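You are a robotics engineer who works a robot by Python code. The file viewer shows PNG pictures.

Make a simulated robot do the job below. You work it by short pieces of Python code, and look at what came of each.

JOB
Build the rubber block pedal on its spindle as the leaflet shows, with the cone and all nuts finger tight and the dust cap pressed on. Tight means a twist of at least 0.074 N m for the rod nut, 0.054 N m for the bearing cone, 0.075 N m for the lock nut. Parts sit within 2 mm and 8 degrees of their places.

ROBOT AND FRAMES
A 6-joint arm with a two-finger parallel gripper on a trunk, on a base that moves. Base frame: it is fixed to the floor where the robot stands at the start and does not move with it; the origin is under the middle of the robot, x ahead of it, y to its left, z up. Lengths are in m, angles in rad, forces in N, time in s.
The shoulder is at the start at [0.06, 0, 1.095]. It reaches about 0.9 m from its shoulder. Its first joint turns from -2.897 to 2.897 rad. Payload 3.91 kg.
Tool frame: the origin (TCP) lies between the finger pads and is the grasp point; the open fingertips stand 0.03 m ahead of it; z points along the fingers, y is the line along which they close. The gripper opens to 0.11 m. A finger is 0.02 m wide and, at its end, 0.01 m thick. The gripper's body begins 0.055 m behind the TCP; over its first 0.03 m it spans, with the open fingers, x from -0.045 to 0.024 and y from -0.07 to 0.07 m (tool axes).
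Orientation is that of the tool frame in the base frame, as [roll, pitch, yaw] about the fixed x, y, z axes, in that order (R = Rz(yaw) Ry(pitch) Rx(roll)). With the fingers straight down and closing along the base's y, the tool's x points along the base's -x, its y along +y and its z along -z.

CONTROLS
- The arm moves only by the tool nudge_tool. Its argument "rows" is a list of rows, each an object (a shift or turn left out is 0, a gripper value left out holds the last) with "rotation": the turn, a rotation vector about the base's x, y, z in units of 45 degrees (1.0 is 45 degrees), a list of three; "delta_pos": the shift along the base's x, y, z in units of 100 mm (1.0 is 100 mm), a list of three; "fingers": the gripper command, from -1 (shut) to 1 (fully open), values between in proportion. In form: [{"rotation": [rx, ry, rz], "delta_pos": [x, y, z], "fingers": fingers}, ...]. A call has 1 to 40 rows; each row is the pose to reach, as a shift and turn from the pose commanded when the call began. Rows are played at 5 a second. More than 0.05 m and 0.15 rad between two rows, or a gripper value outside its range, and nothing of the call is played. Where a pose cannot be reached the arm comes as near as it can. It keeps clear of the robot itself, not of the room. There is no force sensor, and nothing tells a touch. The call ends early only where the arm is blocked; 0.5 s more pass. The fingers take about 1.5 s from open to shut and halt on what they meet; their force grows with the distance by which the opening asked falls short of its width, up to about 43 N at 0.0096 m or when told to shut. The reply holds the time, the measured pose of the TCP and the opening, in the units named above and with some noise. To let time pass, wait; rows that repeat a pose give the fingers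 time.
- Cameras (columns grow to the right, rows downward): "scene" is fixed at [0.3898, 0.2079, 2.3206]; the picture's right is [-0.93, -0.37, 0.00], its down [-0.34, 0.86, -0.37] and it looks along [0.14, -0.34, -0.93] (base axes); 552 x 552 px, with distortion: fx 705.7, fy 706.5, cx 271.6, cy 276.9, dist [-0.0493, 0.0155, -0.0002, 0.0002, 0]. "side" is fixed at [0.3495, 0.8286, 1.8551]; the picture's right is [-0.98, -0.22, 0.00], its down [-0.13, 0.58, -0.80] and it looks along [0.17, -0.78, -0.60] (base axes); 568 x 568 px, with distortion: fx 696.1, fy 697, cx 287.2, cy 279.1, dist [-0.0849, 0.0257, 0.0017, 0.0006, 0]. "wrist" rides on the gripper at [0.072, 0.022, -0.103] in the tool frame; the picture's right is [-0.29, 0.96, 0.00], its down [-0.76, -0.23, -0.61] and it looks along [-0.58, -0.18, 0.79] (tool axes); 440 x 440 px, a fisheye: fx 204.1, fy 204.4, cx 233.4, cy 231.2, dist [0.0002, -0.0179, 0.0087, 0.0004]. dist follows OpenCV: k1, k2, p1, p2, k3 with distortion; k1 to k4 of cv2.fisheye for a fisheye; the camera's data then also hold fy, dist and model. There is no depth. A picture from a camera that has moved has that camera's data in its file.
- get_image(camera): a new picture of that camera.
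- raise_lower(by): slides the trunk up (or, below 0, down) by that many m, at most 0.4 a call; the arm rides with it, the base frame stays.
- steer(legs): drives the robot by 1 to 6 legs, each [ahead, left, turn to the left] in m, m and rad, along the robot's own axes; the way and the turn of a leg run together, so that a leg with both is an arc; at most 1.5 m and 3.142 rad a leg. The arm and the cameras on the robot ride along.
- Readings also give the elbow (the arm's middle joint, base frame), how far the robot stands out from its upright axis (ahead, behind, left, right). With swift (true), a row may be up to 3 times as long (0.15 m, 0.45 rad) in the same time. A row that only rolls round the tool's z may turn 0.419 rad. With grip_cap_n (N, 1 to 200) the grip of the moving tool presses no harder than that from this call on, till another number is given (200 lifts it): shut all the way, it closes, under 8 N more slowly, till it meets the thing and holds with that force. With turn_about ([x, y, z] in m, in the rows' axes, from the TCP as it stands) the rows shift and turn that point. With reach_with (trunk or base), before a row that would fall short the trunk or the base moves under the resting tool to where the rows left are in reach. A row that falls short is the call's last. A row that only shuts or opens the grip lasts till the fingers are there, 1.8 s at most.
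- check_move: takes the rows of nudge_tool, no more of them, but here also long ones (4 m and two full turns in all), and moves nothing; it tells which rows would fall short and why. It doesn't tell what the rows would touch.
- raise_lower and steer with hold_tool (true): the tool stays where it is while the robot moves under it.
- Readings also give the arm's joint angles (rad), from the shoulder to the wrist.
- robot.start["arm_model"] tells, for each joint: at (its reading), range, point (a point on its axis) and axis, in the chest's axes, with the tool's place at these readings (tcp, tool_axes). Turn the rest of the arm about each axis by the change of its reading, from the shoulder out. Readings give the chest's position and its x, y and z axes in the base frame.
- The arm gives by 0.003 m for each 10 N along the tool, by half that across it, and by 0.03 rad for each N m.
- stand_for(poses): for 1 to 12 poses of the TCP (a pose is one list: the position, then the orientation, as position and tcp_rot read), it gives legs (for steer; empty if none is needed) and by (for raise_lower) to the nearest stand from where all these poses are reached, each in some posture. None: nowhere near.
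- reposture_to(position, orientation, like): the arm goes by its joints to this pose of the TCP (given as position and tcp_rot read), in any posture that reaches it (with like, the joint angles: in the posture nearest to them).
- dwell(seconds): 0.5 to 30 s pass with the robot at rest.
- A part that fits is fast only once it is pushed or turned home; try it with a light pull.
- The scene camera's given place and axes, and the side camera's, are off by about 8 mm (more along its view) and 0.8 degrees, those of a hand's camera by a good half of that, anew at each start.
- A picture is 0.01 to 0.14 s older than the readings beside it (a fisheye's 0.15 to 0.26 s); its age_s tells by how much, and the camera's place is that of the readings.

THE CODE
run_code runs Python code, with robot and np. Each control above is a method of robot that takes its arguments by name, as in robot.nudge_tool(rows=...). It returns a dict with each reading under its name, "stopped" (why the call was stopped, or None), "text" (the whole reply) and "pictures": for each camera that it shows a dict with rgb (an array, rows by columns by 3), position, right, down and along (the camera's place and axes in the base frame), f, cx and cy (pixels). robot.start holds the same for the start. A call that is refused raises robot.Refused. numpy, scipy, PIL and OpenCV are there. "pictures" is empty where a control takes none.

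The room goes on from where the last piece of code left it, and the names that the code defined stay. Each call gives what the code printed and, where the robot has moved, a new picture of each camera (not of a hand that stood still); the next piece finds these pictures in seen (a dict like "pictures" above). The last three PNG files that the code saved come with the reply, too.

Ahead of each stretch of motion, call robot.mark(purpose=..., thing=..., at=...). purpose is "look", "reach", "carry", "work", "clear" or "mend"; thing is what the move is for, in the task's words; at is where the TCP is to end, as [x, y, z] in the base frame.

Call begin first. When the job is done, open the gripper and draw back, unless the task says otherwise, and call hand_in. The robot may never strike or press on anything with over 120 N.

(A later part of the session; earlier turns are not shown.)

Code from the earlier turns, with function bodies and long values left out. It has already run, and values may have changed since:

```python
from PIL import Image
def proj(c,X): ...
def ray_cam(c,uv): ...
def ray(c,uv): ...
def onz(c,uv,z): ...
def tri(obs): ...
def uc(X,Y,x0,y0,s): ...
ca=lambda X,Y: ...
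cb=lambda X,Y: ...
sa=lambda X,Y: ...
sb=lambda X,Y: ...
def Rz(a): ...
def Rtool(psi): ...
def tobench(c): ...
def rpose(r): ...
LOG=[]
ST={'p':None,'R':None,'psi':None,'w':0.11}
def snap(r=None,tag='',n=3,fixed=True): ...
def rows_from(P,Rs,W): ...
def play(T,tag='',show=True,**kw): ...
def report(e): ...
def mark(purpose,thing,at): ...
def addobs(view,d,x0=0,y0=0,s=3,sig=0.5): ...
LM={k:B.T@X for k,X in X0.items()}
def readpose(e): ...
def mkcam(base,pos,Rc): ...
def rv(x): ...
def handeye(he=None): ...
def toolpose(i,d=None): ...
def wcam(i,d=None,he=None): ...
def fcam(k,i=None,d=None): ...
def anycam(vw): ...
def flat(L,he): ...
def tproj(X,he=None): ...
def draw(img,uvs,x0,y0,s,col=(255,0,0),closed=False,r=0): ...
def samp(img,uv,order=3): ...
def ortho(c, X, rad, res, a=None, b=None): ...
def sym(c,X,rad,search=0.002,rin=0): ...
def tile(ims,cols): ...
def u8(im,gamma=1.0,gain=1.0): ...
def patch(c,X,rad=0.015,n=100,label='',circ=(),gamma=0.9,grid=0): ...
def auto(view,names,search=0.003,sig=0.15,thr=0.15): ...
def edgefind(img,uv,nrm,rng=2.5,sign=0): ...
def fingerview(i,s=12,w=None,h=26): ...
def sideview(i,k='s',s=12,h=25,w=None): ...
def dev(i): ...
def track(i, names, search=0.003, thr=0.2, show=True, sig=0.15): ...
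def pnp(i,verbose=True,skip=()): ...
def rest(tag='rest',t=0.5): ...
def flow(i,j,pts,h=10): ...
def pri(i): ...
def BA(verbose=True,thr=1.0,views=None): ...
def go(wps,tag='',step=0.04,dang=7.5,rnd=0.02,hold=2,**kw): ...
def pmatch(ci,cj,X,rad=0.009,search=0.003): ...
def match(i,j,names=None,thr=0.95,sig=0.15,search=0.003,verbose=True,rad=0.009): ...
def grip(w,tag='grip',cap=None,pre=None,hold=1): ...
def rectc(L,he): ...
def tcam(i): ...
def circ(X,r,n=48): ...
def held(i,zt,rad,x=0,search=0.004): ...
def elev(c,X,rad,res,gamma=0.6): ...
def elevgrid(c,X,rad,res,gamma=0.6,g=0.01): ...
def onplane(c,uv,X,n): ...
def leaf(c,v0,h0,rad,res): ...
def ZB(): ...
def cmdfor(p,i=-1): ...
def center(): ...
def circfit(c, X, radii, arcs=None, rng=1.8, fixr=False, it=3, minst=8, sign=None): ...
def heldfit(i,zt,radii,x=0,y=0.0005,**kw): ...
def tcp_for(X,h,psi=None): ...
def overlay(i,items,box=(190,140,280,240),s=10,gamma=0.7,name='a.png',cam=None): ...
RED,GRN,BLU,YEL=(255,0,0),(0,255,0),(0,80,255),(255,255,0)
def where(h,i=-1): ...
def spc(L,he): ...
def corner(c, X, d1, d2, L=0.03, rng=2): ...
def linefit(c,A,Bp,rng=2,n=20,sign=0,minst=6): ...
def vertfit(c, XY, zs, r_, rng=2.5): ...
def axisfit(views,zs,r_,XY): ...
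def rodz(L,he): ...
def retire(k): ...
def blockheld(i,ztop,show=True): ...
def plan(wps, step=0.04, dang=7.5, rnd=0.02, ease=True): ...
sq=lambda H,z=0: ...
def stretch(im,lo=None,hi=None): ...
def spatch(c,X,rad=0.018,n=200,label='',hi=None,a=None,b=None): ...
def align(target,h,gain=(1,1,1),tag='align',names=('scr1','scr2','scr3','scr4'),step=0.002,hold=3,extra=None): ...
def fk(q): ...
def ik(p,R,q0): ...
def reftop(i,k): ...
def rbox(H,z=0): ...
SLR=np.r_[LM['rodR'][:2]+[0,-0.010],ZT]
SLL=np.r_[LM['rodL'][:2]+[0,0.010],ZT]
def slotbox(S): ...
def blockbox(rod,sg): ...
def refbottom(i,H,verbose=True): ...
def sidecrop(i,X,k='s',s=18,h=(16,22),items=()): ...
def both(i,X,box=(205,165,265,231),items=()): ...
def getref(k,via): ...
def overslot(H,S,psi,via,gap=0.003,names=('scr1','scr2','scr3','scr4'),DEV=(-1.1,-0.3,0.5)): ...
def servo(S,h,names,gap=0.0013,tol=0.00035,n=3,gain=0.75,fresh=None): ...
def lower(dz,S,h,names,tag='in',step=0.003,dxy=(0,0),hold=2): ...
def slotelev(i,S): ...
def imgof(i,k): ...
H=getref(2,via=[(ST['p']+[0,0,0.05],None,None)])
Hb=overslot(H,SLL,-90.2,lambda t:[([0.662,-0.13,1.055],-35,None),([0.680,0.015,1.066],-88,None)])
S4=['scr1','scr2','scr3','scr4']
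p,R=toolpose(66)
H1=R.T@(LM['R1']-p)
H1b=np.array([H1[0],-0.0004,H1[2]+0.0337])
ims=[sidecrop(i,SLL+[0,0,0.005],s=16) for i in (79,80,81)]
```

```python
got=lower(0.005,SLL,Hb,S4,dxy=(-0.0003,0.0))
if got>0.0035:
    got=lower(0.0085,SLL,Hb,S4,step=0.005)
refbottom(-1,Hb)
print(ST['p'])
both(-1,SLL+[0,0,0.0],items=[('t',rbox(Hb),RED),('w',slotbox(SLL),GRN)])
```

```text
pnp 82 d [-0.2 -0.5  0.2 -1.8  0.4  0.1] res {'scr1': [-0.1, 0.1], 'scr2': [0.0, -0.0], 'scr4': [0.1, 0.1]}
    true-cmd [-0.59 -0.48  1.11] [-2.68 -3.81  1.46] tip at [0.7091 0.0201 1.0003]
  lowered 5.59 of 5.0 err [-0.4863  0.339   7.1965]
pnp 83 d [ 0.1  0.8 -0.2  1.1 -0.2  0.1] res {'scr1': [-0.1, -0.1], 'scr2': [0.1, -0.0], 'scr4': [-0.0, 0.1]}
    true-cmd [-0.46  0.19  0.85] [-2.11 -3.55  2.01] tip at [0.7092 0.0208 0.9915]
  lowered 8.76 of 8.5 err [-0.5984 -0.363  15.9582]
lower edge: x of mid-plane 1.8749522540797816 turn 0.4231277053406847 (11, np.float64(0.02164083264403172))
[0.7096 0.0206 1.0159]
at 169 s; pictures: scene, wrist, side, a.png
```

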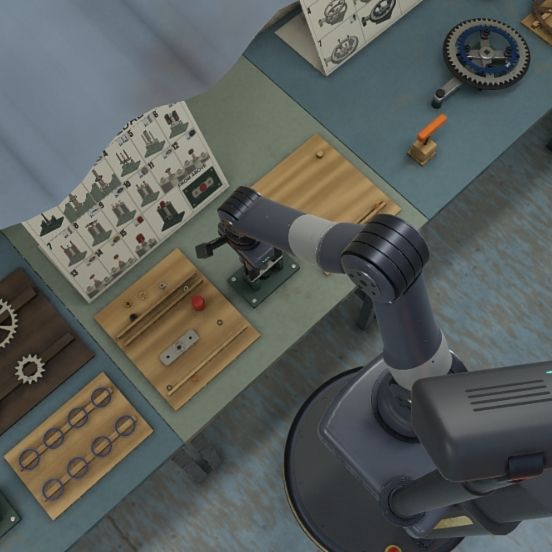

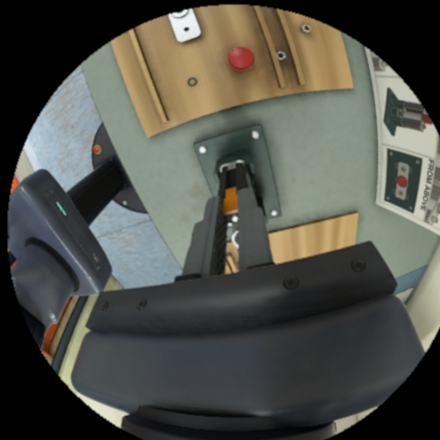

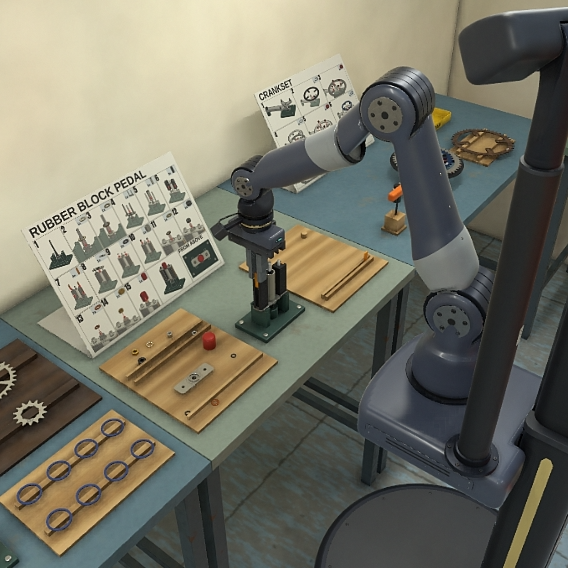

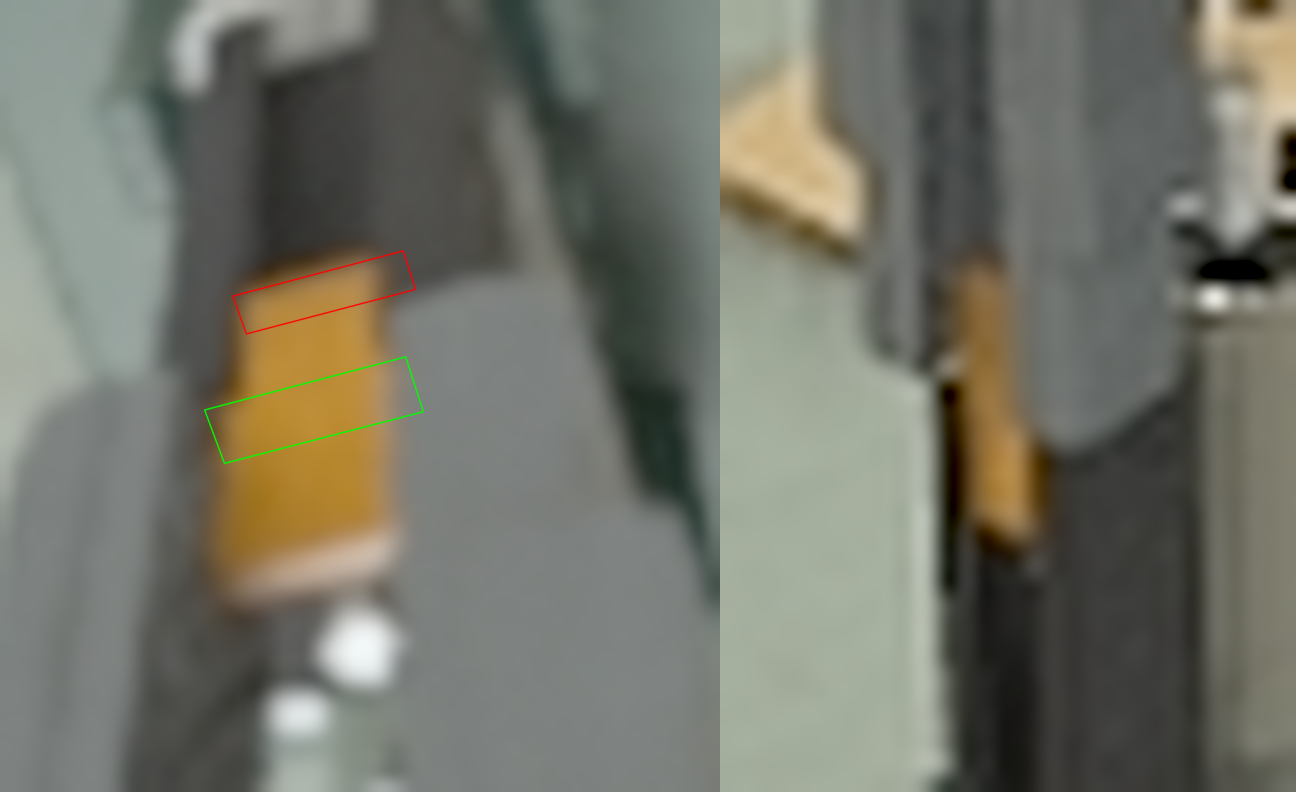

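```python
mark('clear','reflector',ST['p'])
e=grip(0.020,'ref release',hold=3)
track(-1,S4,thr=0.1,search=0.0015)
Image.fromarray(np.hstack([slotelev(-1,SLL),slotelev(77,SLR)])).save('a.png')
```

```text
84 ref release t 170.5 cmd [0.7096 0.0206 1.0159] -90.2 read-cmd mm [-0.77 -0.32  0.74] mrad [-3.  -2.6  0.7] w 0.0202 j [-0.129, 0.522, 0.0, 1.607, -0.002, 1.009, 1.696] chest z 1.0948
    cam in cmd tool [  72.24   20.4  -102.24]  in read tool [  72.23   21.49 -101.66] rot [  453.6   603.7 -1789.4] [  448.9   604.1 -1789.6]
pnp 84 d [ 0.1  0.3  0.1  0.2 -0.2 -0.7] res {'scr1': [0.0, -0.2], 'scr2': [0.1, 0.0], 'scr4': [-0.1, 0.1]}
    true-cmd [-0.55  0.16  0.39] [-2.85 -3.01  0.97] tip at [0.7091 0.0207 0.991 ]
at 171 s; pictures: scene, wrist, side, a.png
```

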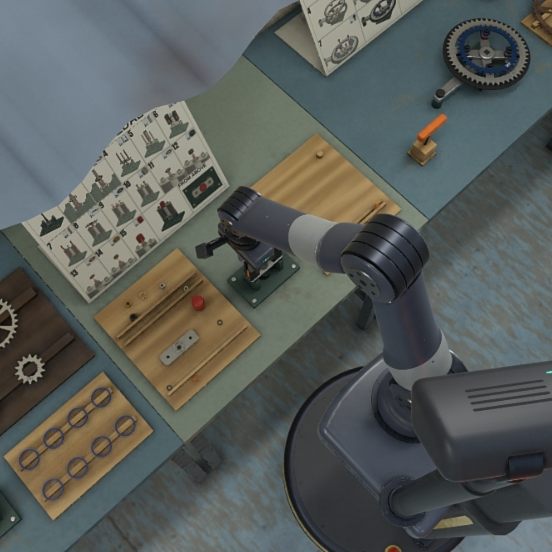

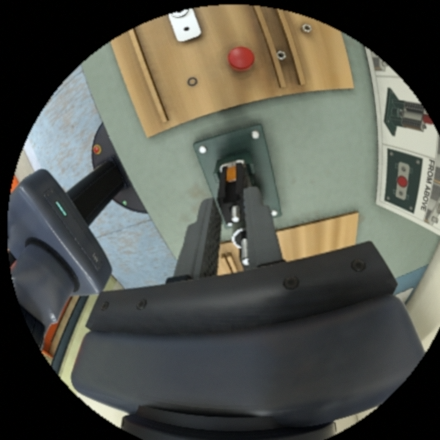

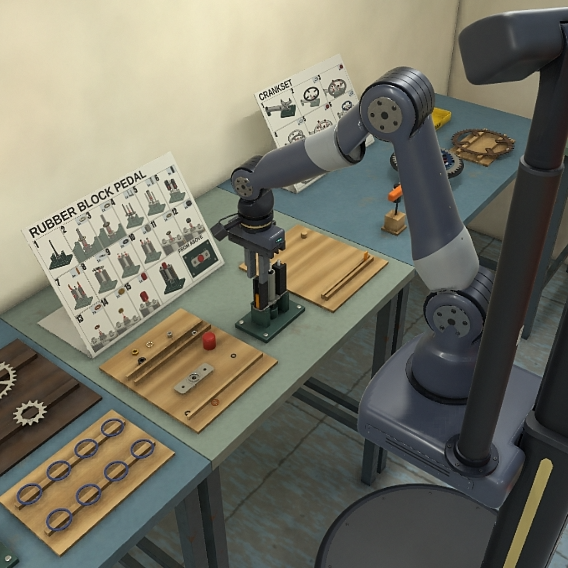

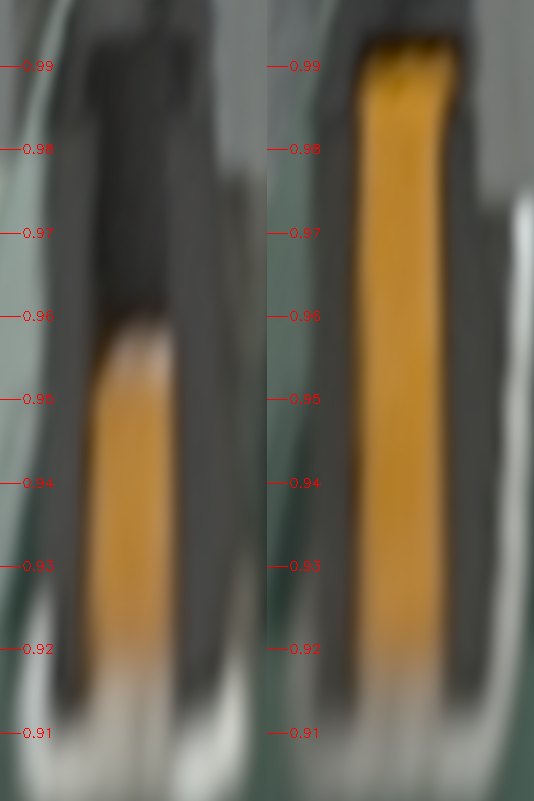

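```python
H=getref(3,via=[(ST['p']+[0,0,0.04],None,None),([0.672,-0.06,1.058],-62,None)])
```

```text
85 ref3 down t 175.3 cmd [ 0.6497 -0.3122  0.9108] -0.4 read-cmd mm [-1.74 -1.41  1.7 ] mrad [-1.6  0.   1.4] w 0.0217 j [0.654, 0.789, 0.0, 1.552, 0.0, 0.801, -0.656] chest z 1.0941
    cam in cmd tool [  73.43   21.04 -104.  ]  in read tool [  71.67   22.4  -102.34] rot [  450.8   606.9 -1788.1] [  451.5   606.  -1790.1]
86 ref3 grip t 176.9 cmd [ 0.6497 -0.3122  0.9108] -0.4 read-cmd mm [-1.74 -1.41  2.  ] mrad [-1.6  1.   1.4] w 0.0113 j [0.654, 0.789, 0.0, 1.55, 0.0, 0.805, -0.654] chest z 1.0941
    cam in cmd tool [  73.21   21.04 -104.5 ]  in read tool [  71.55   22.4  -102.46] rot [  449.5   604.8 -1788.6] [  451.2   604.6 -1790.5]
pnp 86 d [ 0.1 -0.4  0.2 -0.5  0.1  0.3] res {'b2c3': [-0.2, 0.1]}
    true-cmd [-1.43 -1.23  2.2 ] [-1.23  0.09  2.31] tip at [ 0.6483 -0.3135  0.8878]
    low {}
top in hand [-0.0243  0.4494 14.4956] width 0.0113
far top edge -> x 0.27685422958982286 (np.float64(-0.8845639559143574), 9, np.float64(0.05213976129950415))
at 177 s; pictures: scene, wrist, side, a.png
```

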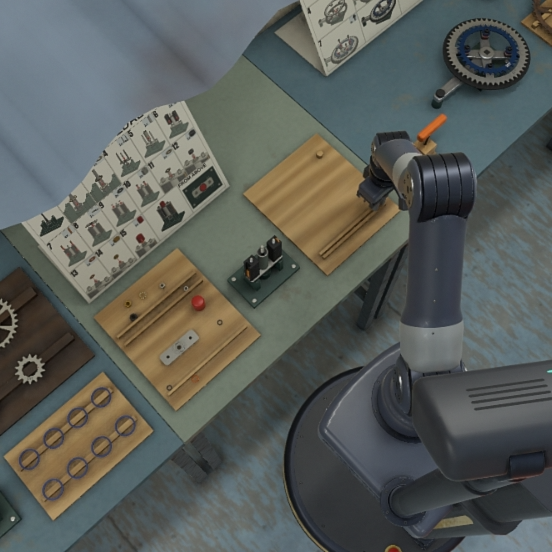

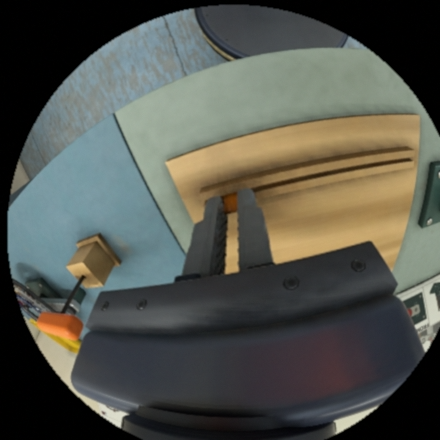

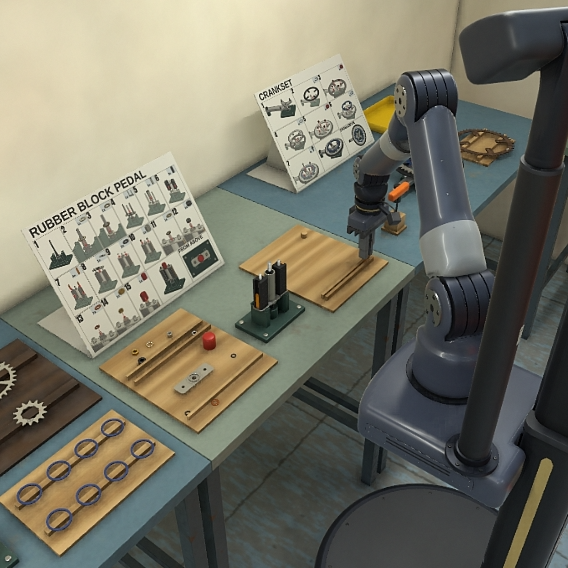

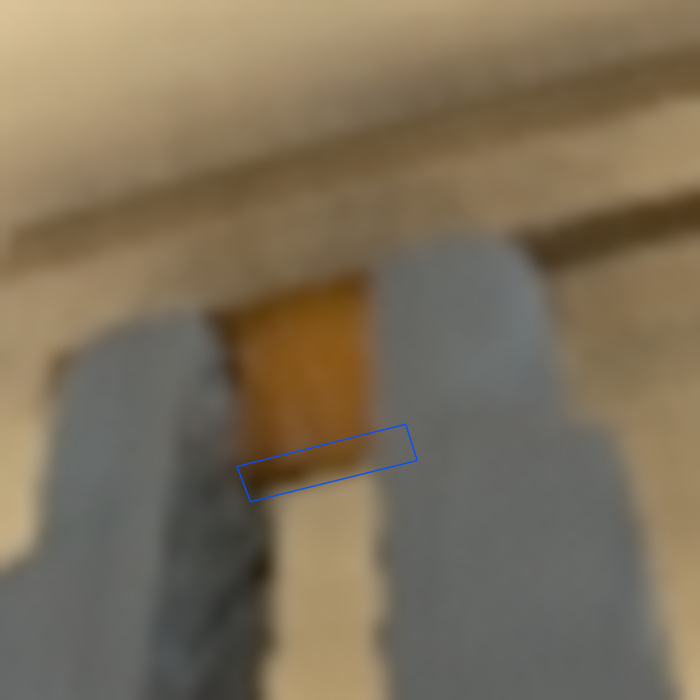

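```python
H[0]=0.0001
Hb=overslot(H,SLL,-90.3,lambda t:[([0.662,-0.14,1.057],-35,None),([0.680,0.015,1.068],-88,None)],DEV=(-0.75,-0.05,0.7),gap=0.0025)
```

```text
87 over slot t 181.8 cmd [0.7092 0.0222 1.0368] -90.3 read-cmd mm [-0.54  0.98  0.6 ] mrad [ 2.  -1.6  1.5] w 0.0113 j [-0.131, 0.485, 0.0, 1.585, 0.003, 1.07, 1.695] chest z 1.0946
    cam in cmd tool [  72.14   20.29 -103.1 ]  in read tool [  71.34   21.1  -102.32] rot [  449.2   602.4 -1787.9] [  449.6   605.7 -1788.5]
pnp 87 d [-0.2 -0.1  0.5 -0.7  0.5  1.3] res {'scr1': [0.0, -0.0], 'scr2': [-0.2, 0.0], 'scr3': [0.0, -0.0], 'scr4': [0.1, 0.1]}
    true-cmd [-0.8   0.51  1.04] [ 0.56 -0.87  4.05] tip at [0.7084 0.0227 1.0126]
lower edge: x of mid-plane 0.4685174660373268 turn 0.0028244545260000145 (11, np.float64(0.07497255823556603))
err [ 0.0097 -0.955  -2.8406]
at 182 s; pictures: scene, wrist, side, a.png
```

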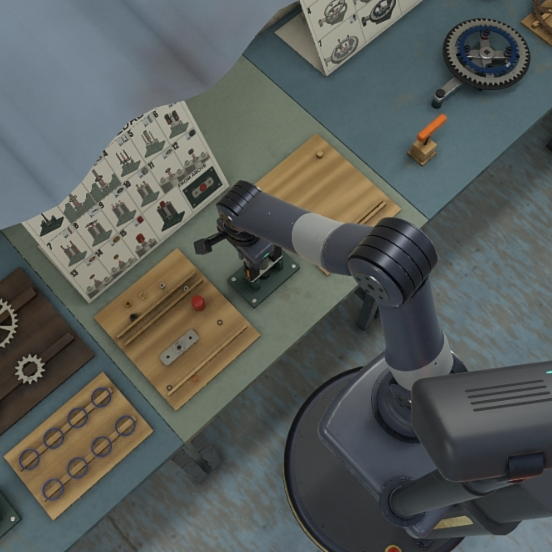

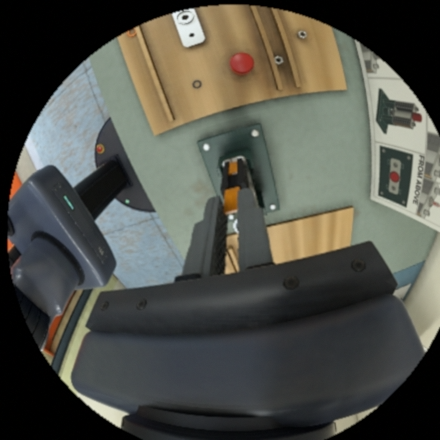

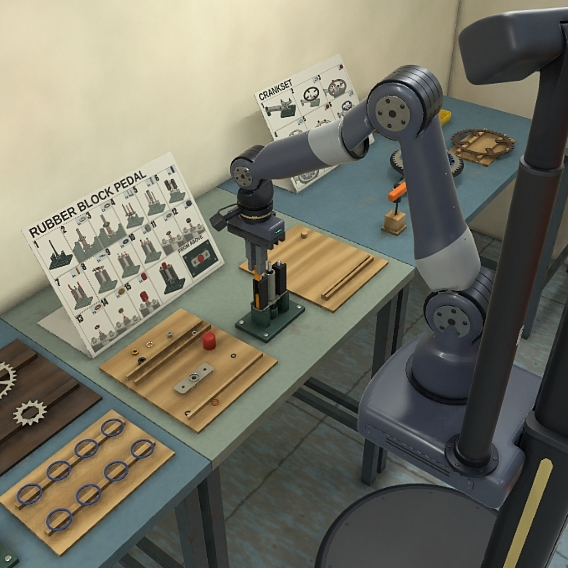

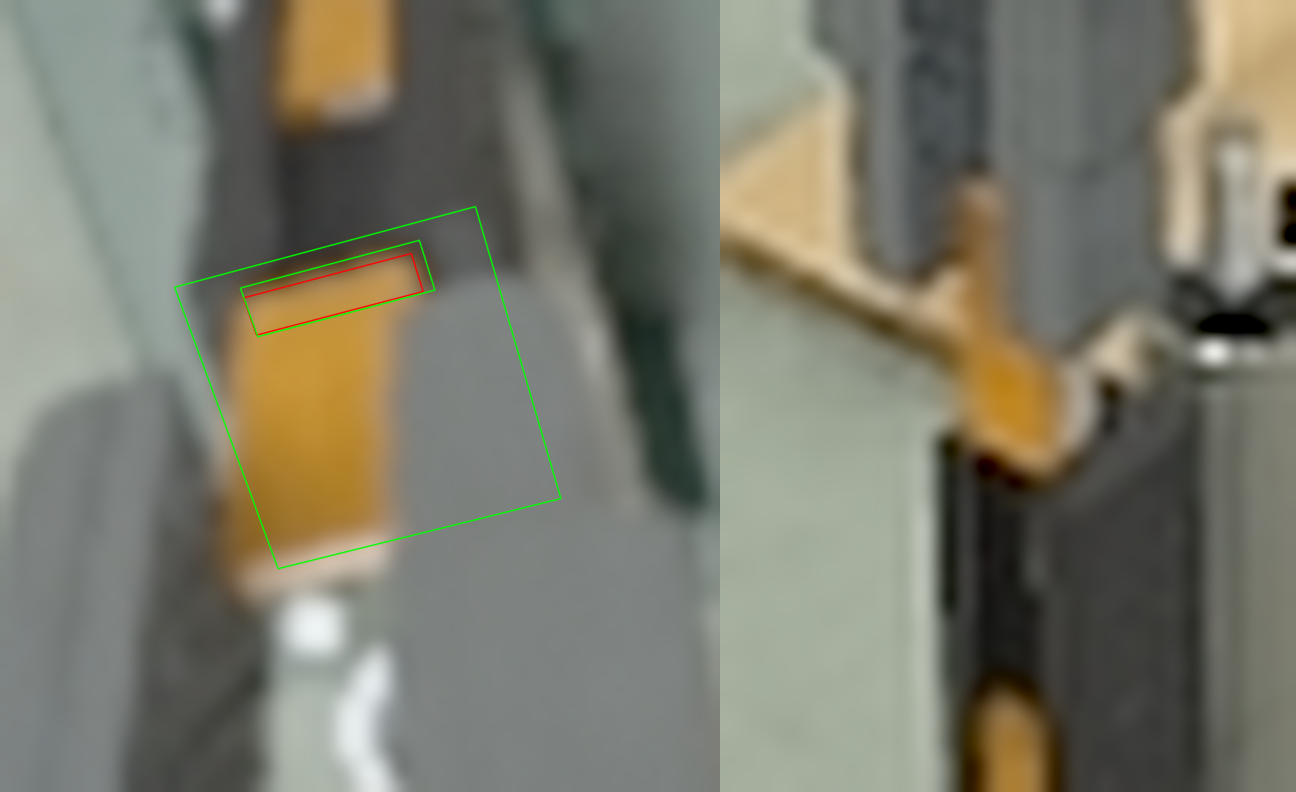

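```python
Hb[1]=-0.0004
got=lower(0.0056,SLL,Hb,S4,dxy=(0.0002,-0.0005))
d=(SLL-where(Hb))[2]
if d>0.0014:
    got=lower(0.005,SLL,Hb,S4)
    if got>0.0035:
        got=lower(ST['p'][2]-1.0155,SLL,Hb,S4,step=0.005)
refbottom(-1,Hb)
print(ST['p'])
both(-1,SLL+[0,0,0.0],items=[('t',rbox(Hb),RED),('w',slotbox(SLL),GRN)])
```

```text
pnp 88 d [-0.1 -0.4 -0.  -0.7  0.1 -0.1] res {'scr1': [0.0, 0.1], 'scr2': [-0.0, 0.0], 'scr3': [-0.1, -0.0], 'scr4': [0.1, -0.1]}
    true-cmd [-0.91  1.62  4.18] [ 2.48 -3.85  3.94] tip at [0.7086 0.0233 1.0102]
  lowered 2.46 of 5.6 err [-0.0266 -1.6628 -0.3842]
lower edge: x of mid-plane 0.4778961971205746 turn -0.7589853339609682 (11, np.float64(0.06848679113220389))
[0.7094 0.0217 1.0312]
at 183 s; pictures: scene, wrist, side, a.png
```

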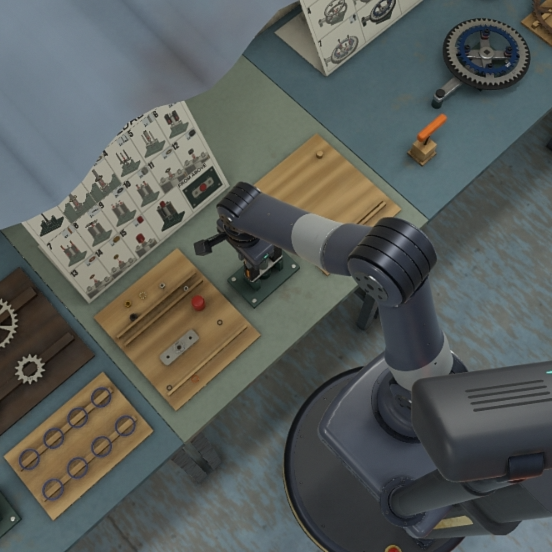

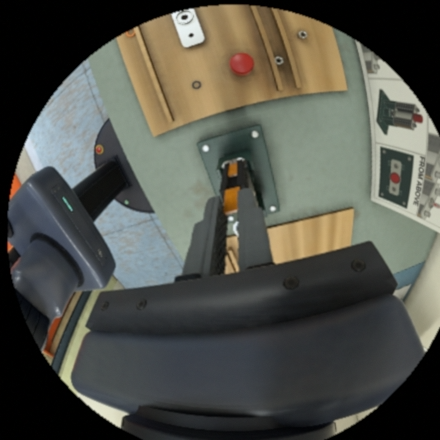

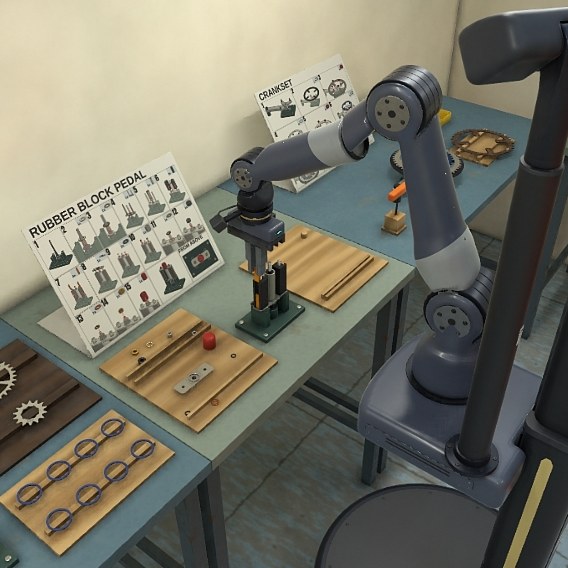

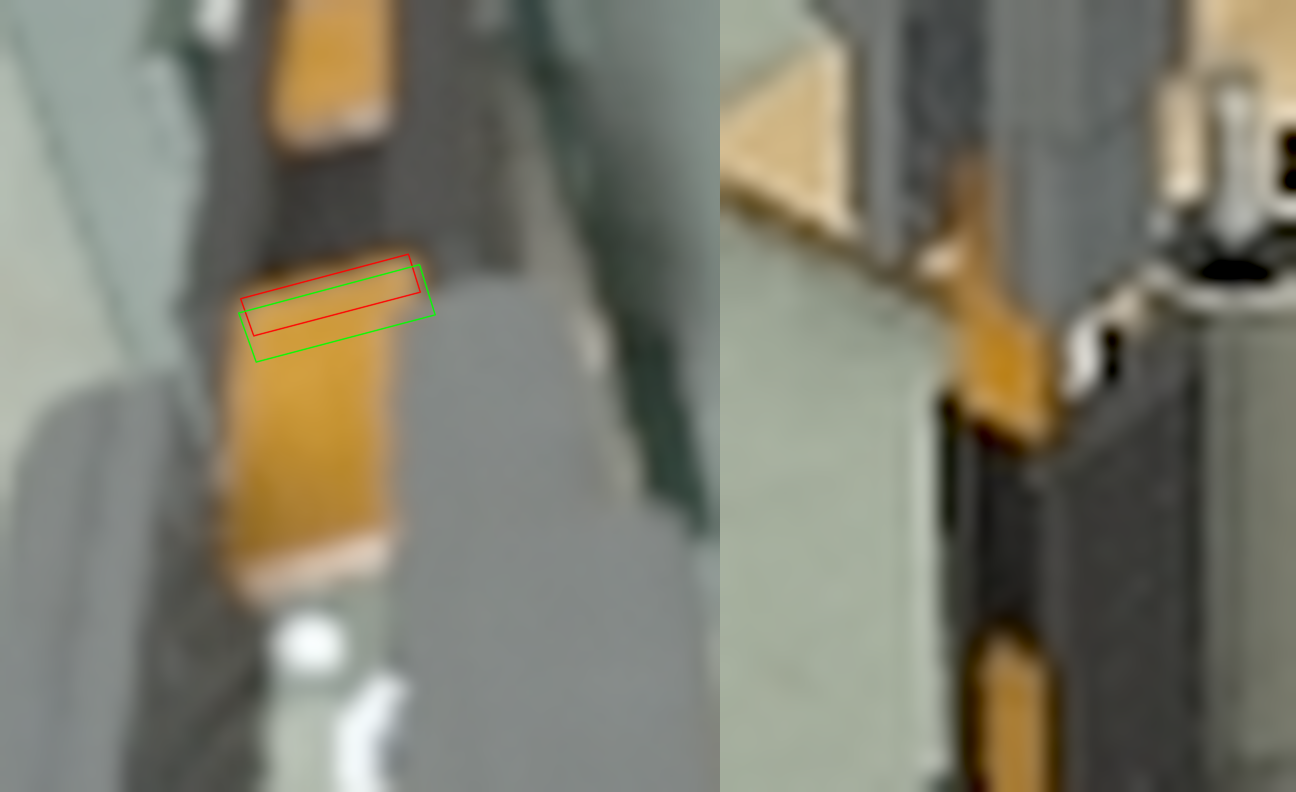

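```python
mark('mend','reflector',ST['p']+[0,-0.0005,0.004])
got=lower(-0.0042,SLL,Hb,S4,dxy=(0.0,-0.0005),tag='free')
refbottom(-1,Hb)
both(-1,SLL+[0,0,0.0],items=[('t',rbox(Hb),RED),('w',slotbox(SLL),GRN)])
```

```text
pnp 89 d [ 0.1  0.4 -0.2  1.5 -0.4 -0.2] res {'scr1': [0.0, 0.0], 'scr2': [-0.0, -0.0], 'scr3': [-0.0, -0.0], 'scr4': [0.0, -0.0]}
    true-cmd [-1.27 -0.58  1.06] [ 3.46 -2.4   3.48] tip at [0.7082 0.0207 1.0113]
  lowered -1.07 of -4.2 err [ 0.4046  0.9946 -1.4569]
lower edge: x of mid-plane 0.7282400299695432 turn -0.995961029176583 (11, np.float64(0.060560376477206815))
at 184 s; pictures: scene, wrist, side, a.png
```

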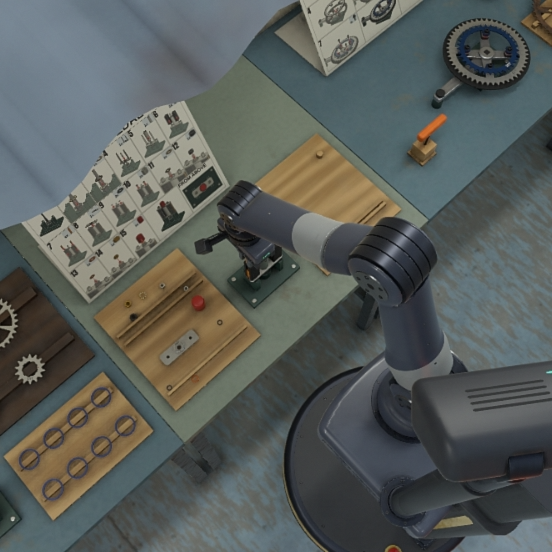

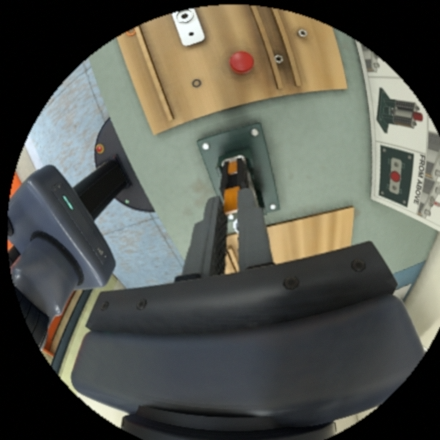

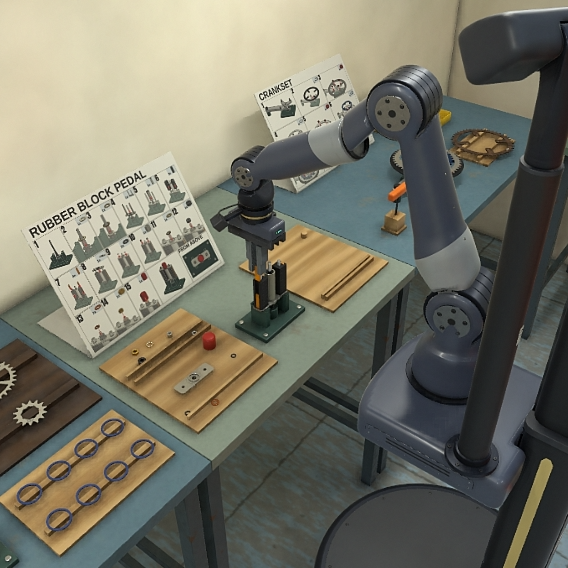

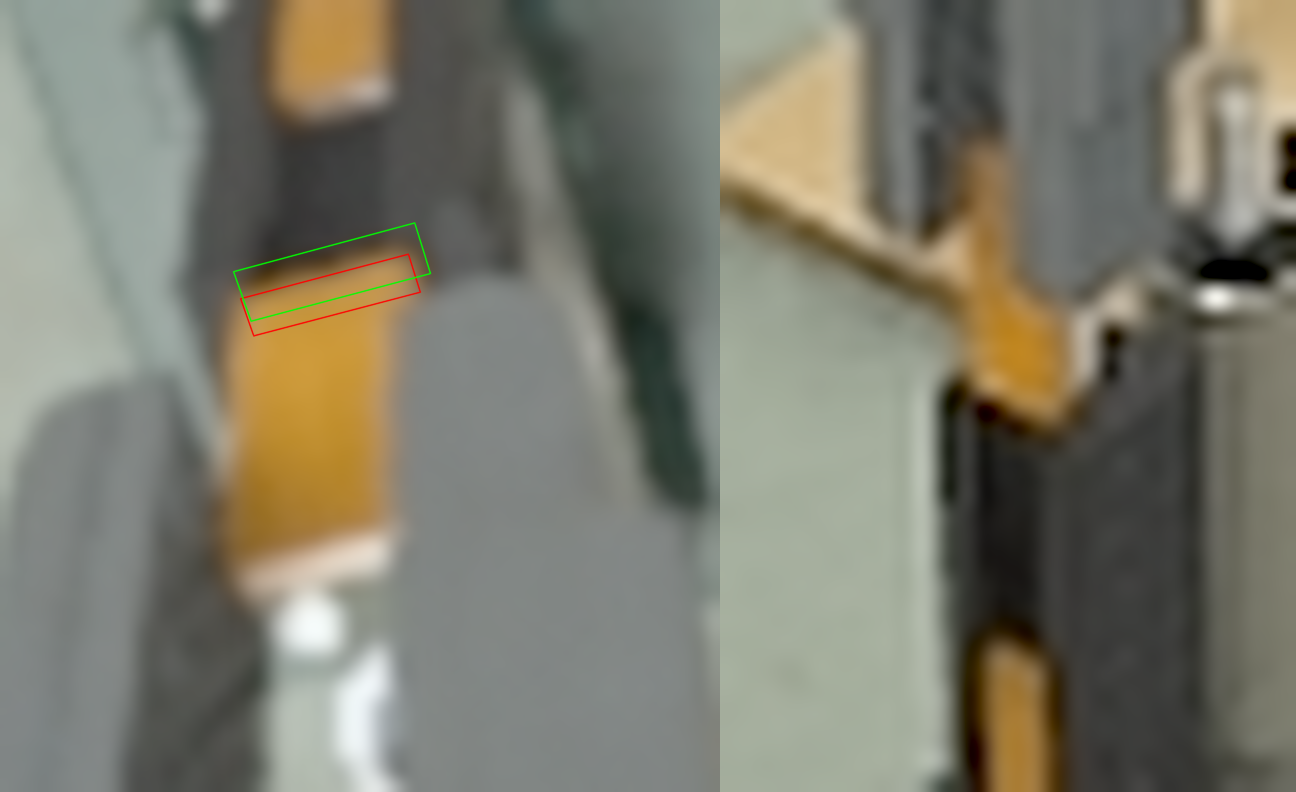

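```python
Hb[0]=0.00065
mark('carry','reflector',[ST['p'][0],ST['p'][1],1.0155])
got=lower(0.0040,SLL,Hb,S4,dxy=(0.0001,0.0001),step=0.002)
d=(SLL-where(Hb))[2]
if d>0.0011:
    got=lower(0.005,SLL,Hb,S4)
    if got>0.0035:
        got=lower(ST['p'][2]-1.0155,SLL,Hb,S4,step=0.005)
refbottom(-1,Hb)
print(ST['p'])
both(-1,SLL+[0,0,0.0],items=[('t',rbox(Hb),RED),('w',slotbox(SLL),GRN)])
```

```text
pnp 90 d [-0.5  0.2  0.1  0.2  0.9  1.4] res {'scr1': [-0.1, 0.1], 'scr2': [-0.1, -0.1], 'scr3': [0.1, -0.0], 'scr4': [0.1, 0.0]}
    true-cmd [-0.29  0.22 -1.03] [ 0.54  1.61 -3.95] tip at [0.7092 0.0215 1.0052]
  lowered 6.09 of 4.0 err [-0.4902  0.0515  4.6292]
pnp 91 d [-0.4  0.7 -0.1  1.5  0.5  0.5] res {'scr1': [-0.1, 0.0], 'scr2': [-0.1, -0.1], 'scr3': [0.1, -0.1], 'scr4': [-0.0, 0.1]}
    true-cmd [-1.2   0.88 -0.05] [ 1.6   0.03 -3.66] tip at [0.7083 0.0222 1.0011]
  lowered 4.02 of 5.0 err [ 0.3474 -0.657   8.6487]
pnp 92 d [ 0.3 -0.2  0.1 -0.4 -0.6  0.9] res {'scr1': [0.0, 0.0], 'scr2': [-0.0, 0.0], 'scr4': [0.0, -0.0]}
    true-cmd [-1.37  0.54  1.52] [ 1.1  -0.04 -4.76] tip at [0.7081 0.0218 0.9918]
  lowered 9.33 of 10.9 err [ 0.5087 -0.2991 17.9737]
lower edge: x of mid-plane 0.7368171126592715 turn -1.0208208481516685 (11, np.float64(0.0677630532126182))
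[0.7095 0.0213 1.0155]
at 188 s; pictures: scene, wrist, side, a.png
```

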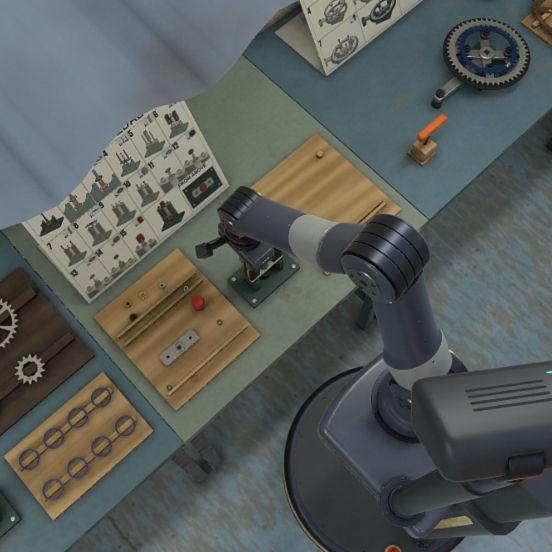

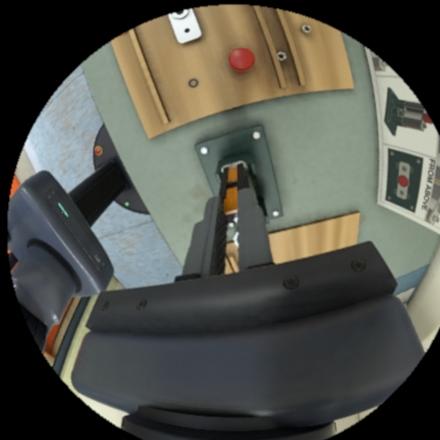

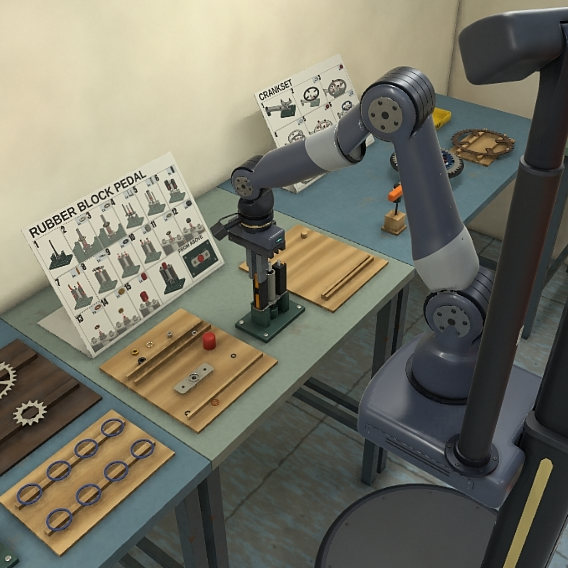

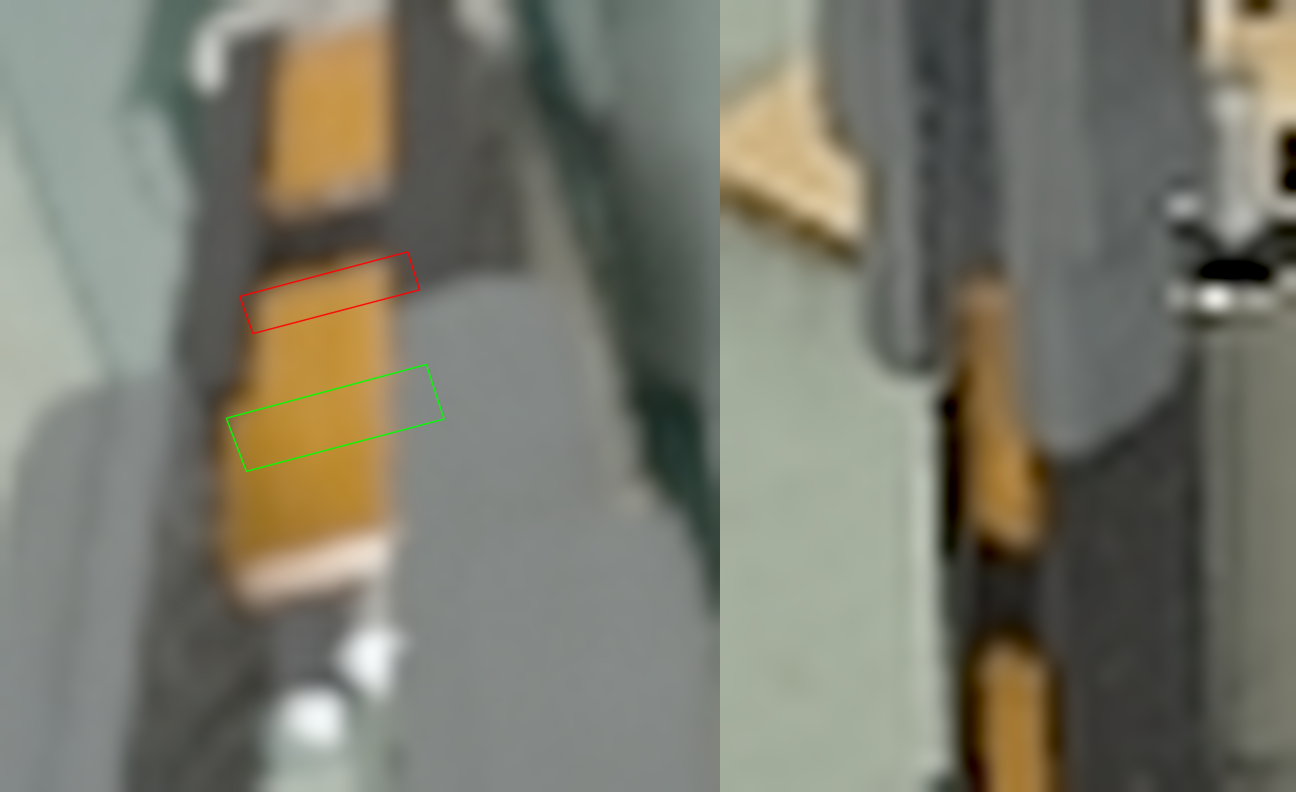

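```python
mark('clear','reflector',ST['p'])
e=grip(0.020,'ref release',hold=3)
track(-1,S4,thr=0.1,search=0.0015)
Image.fromarray(np.hstack([slotelev(-1,SLL),slotelev(77,SLR)])).save('a.png')
for i in range(0,len(LOG)): 
    if i<58: print(i,LOG[i].get('tag'),np.round(LOG[i]['cmd_p'],3),round(LOG[i]['width'],4))
```

```text
93 ref release t 189.5 cmd [0.7095 0.0213 1.0155] -90.3 read-cmd mm [-2.52  0.53  0.8 ] mrad [ 1.   0.6 -6.5] w 0.0206 j [-0.131, 0.52, 0.0, 1.609, 0.003, 1.012, 1.702] chest z 1.0946
    cam in cmd tool [  72.39   20.96 -103.7 ]  in read tool [  72.13   22.96 -102.84] rot [  444.8   606.6 -1795.4] [  447.7   604.7 -1789.3]
pnp 93 d [ 0.2 -0.2  0.1 -0.6 -0.6  0.8] res {'scr1': [-0.0, -0.0], 'scr2': [0.0, 0.0], 'scr4': [0.1, 0.0]}
    true-cmd [-1.43  0.48  1.08] [ 0.57  0.29 -4.82] tip at [0.7081 0.0217 0.9914]
0 after steer [0.478 0.199 1.2  ] 0.11
1 way1 [0.61 0.17 1.1 ] 0.0801
2 way2 [0.715 0.19  1.01 ] 0.0497
3 seal hover [0.754 0.21  0.93 ] 0.0321
4 seal down [0.754 0.209 0.888] 0.0317
5 rest [0.754 0.209 0.888] 0.0317
6 seal touch [0.755 0.21  0.886] 0.0316
7 seal grip [0.755 0.21  0.888] 0.0218
8 seal over spindle [ 0.71  -0.02   1.058] 0.0218
9 seal on spindle [ 0.71  -0.02   0.964] 0.0218
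10 seal release [ 0.71  -0.02   0.964] 0.0306
11 bigret hover [0.853 0.123 0.913] 0.0306
12 bigret down [0.851 0.123 0.889] 0.0306
13 bigret grip [0.853 0.123 0.887] 0.0224
14 bigret over spindle [ 0.709 -0.017  1.049] 0.0224
15 settle [ 0.709 -0.017  1.049] 0.0224
16 bigret at tip [ 0.711 -0.018  1.035] 0.0224
17 bigret low [ 0.71  -0.018  0.962] 0.0224
18 bigret release [ 0.71  -0.018  0.962] 0.0322
19 to rods [ 0.74  -0.215  1.035] 0.0839
20 rods hover [ 0.75  -0.303  0.992] 0.0839
21 rods down [ 0.751 -0.304  0.936] 0.0808
22 rods grip [ 0.751 -0.304  0.936] 0.0683
23 plate over spindle [ 0.709 -0.018  1.099] 0.0683
24 plate low [ 0.71  -0.019  0.996] 0.0683
25 plate seat [ 0.708 -0.018  0.98 ] 0.0683
26 plate press [ 0.708 -0.018  0.978] 0.0683
27 plate release [ 0.708 -0.018  0.98 ] 0.0801
28 above rods [ 0.708 -0.018  1.055] 0.0801
29 barrel hover [ 0.839 -0.318  0.973] 0.0363
30 barrel down [ 0.839 -0.318  0.932] 0.0324
31 barrel grip [ 0.839 -0.318  0.932] 0.0221
32 barrel over spindle [ 0.71  -0.016  1.105] 0.0221
33 barrel mid [ 0.71  -0.019  1.005] 0.0221
34 barrel near [ 0.71  -0.017  0.993] 0.0221
35 barrel seat [ 0.71  -0.017  0.984] 0.0221
36 barrel release [ 0.71  -0.017  0.984] 0.0344
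37 above barrel [ 0.71  -0.017  1.052] 0.0344
38 blk1 hover [ 0.814 -0.171  0.972] 0.0334
39 blk1 down [ 0.812 -0.171  0.934] 0.031
40 blk1 grip [ 0.812 -0.171  0.934] 0.0218
41 blk1 over rod [ 0.71  -0.048  1.074] 0.0217
42 blk1 align [ 0.71  -0.049  1.072] 0.0217
43 blk1 enter [ 0.71  -0.048  1.063] 0.0217
44 blk1 shank [ 0.71  -0.048  1.047] 0.0217
45 blk1 seat [ 0.71  -0.048  0.984] 0.0217
46 blk1 release [ 0.71  -0.048  0.984] 0.0314
47 blk2 hover [ 0.844 -0.269  0.972] 0.0314
48 blk2 down [ 0.844 -0.269  0.934] 0.0314
49 blk2 grip [ 0.844 -0.269  0.934] 0.0218
50 blk2 over rod [0.709 0.012 1.074] 0.0218
51 align [0.71  0.012 1.073] 0.0218
52 blk2 enter [0.711 0.012 1.063] 0.0218
53 blk2 shank [0.71  0.012 1.047] 0.0218
54 blk2 seat [0.71  0.012 0.983] 0.0218
55 blk2 release [0.71  0.012 0.983] 0.032
56 above blocks [0.71  0.012 1.05 ] 0.032
57 ref1 hover [ 0.65  -0.163  0.933] 0.0245
at 190 s; pictures: scene, wrist, side, a.png
```

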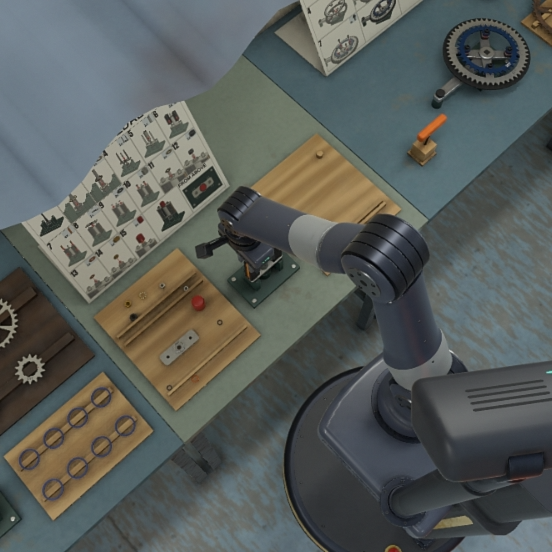

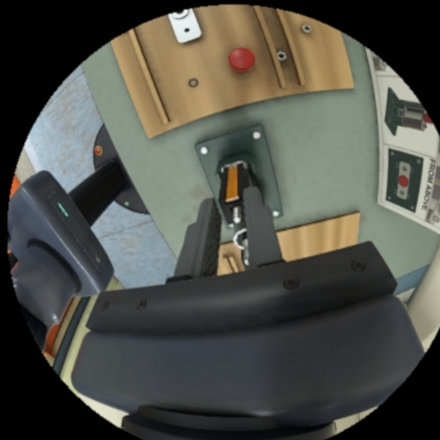

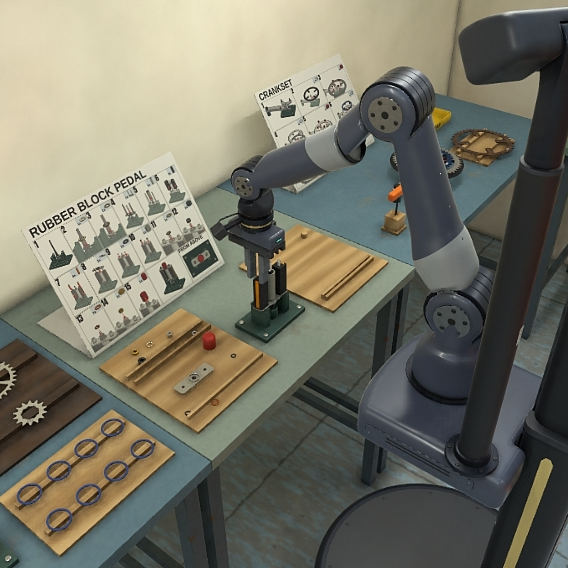

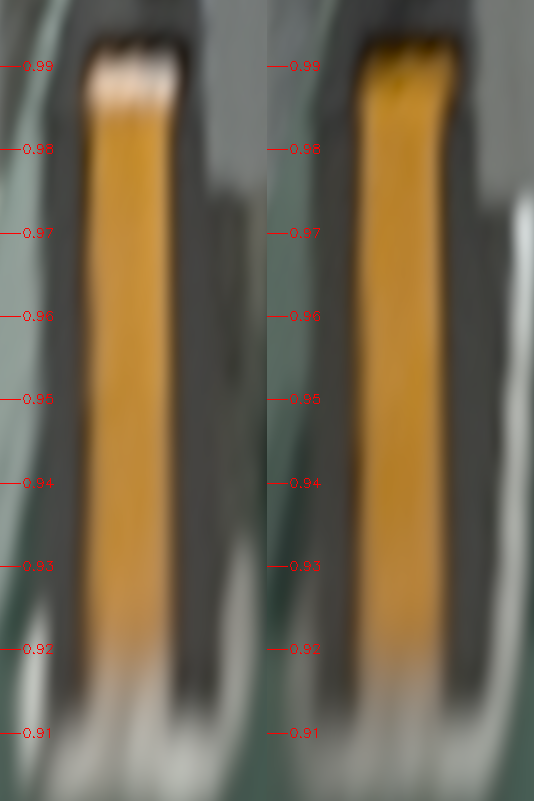

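```python
ims=[]
for i in (1,2,3,4,11,93):
    c=wcam(i)
    ims.append(u8(ortho(c,np.r_[LM['ohc'][:2],0.869],(0.06,0.028),0.00015),0.9))
print([x.shape for x in ims])
Image.fromarray(np.vstack([np.hstack(ims[0:2]),np.hstack(ims[2:4]),np.hstack(ims[4:6])])).save('a.png')
c=wcam(11)
Image.fromarray(leaf(c,0.10,0.13,(0.22,0.14),0.0003)).save('b.png')
```

```text
[(375, 801, 3), (375, 801, 3), (375, 801, 3), (375, 801, 3), (375, 801, 3), (375, 801, 3)]
at 190 s; pictures: a.png, b.png
```

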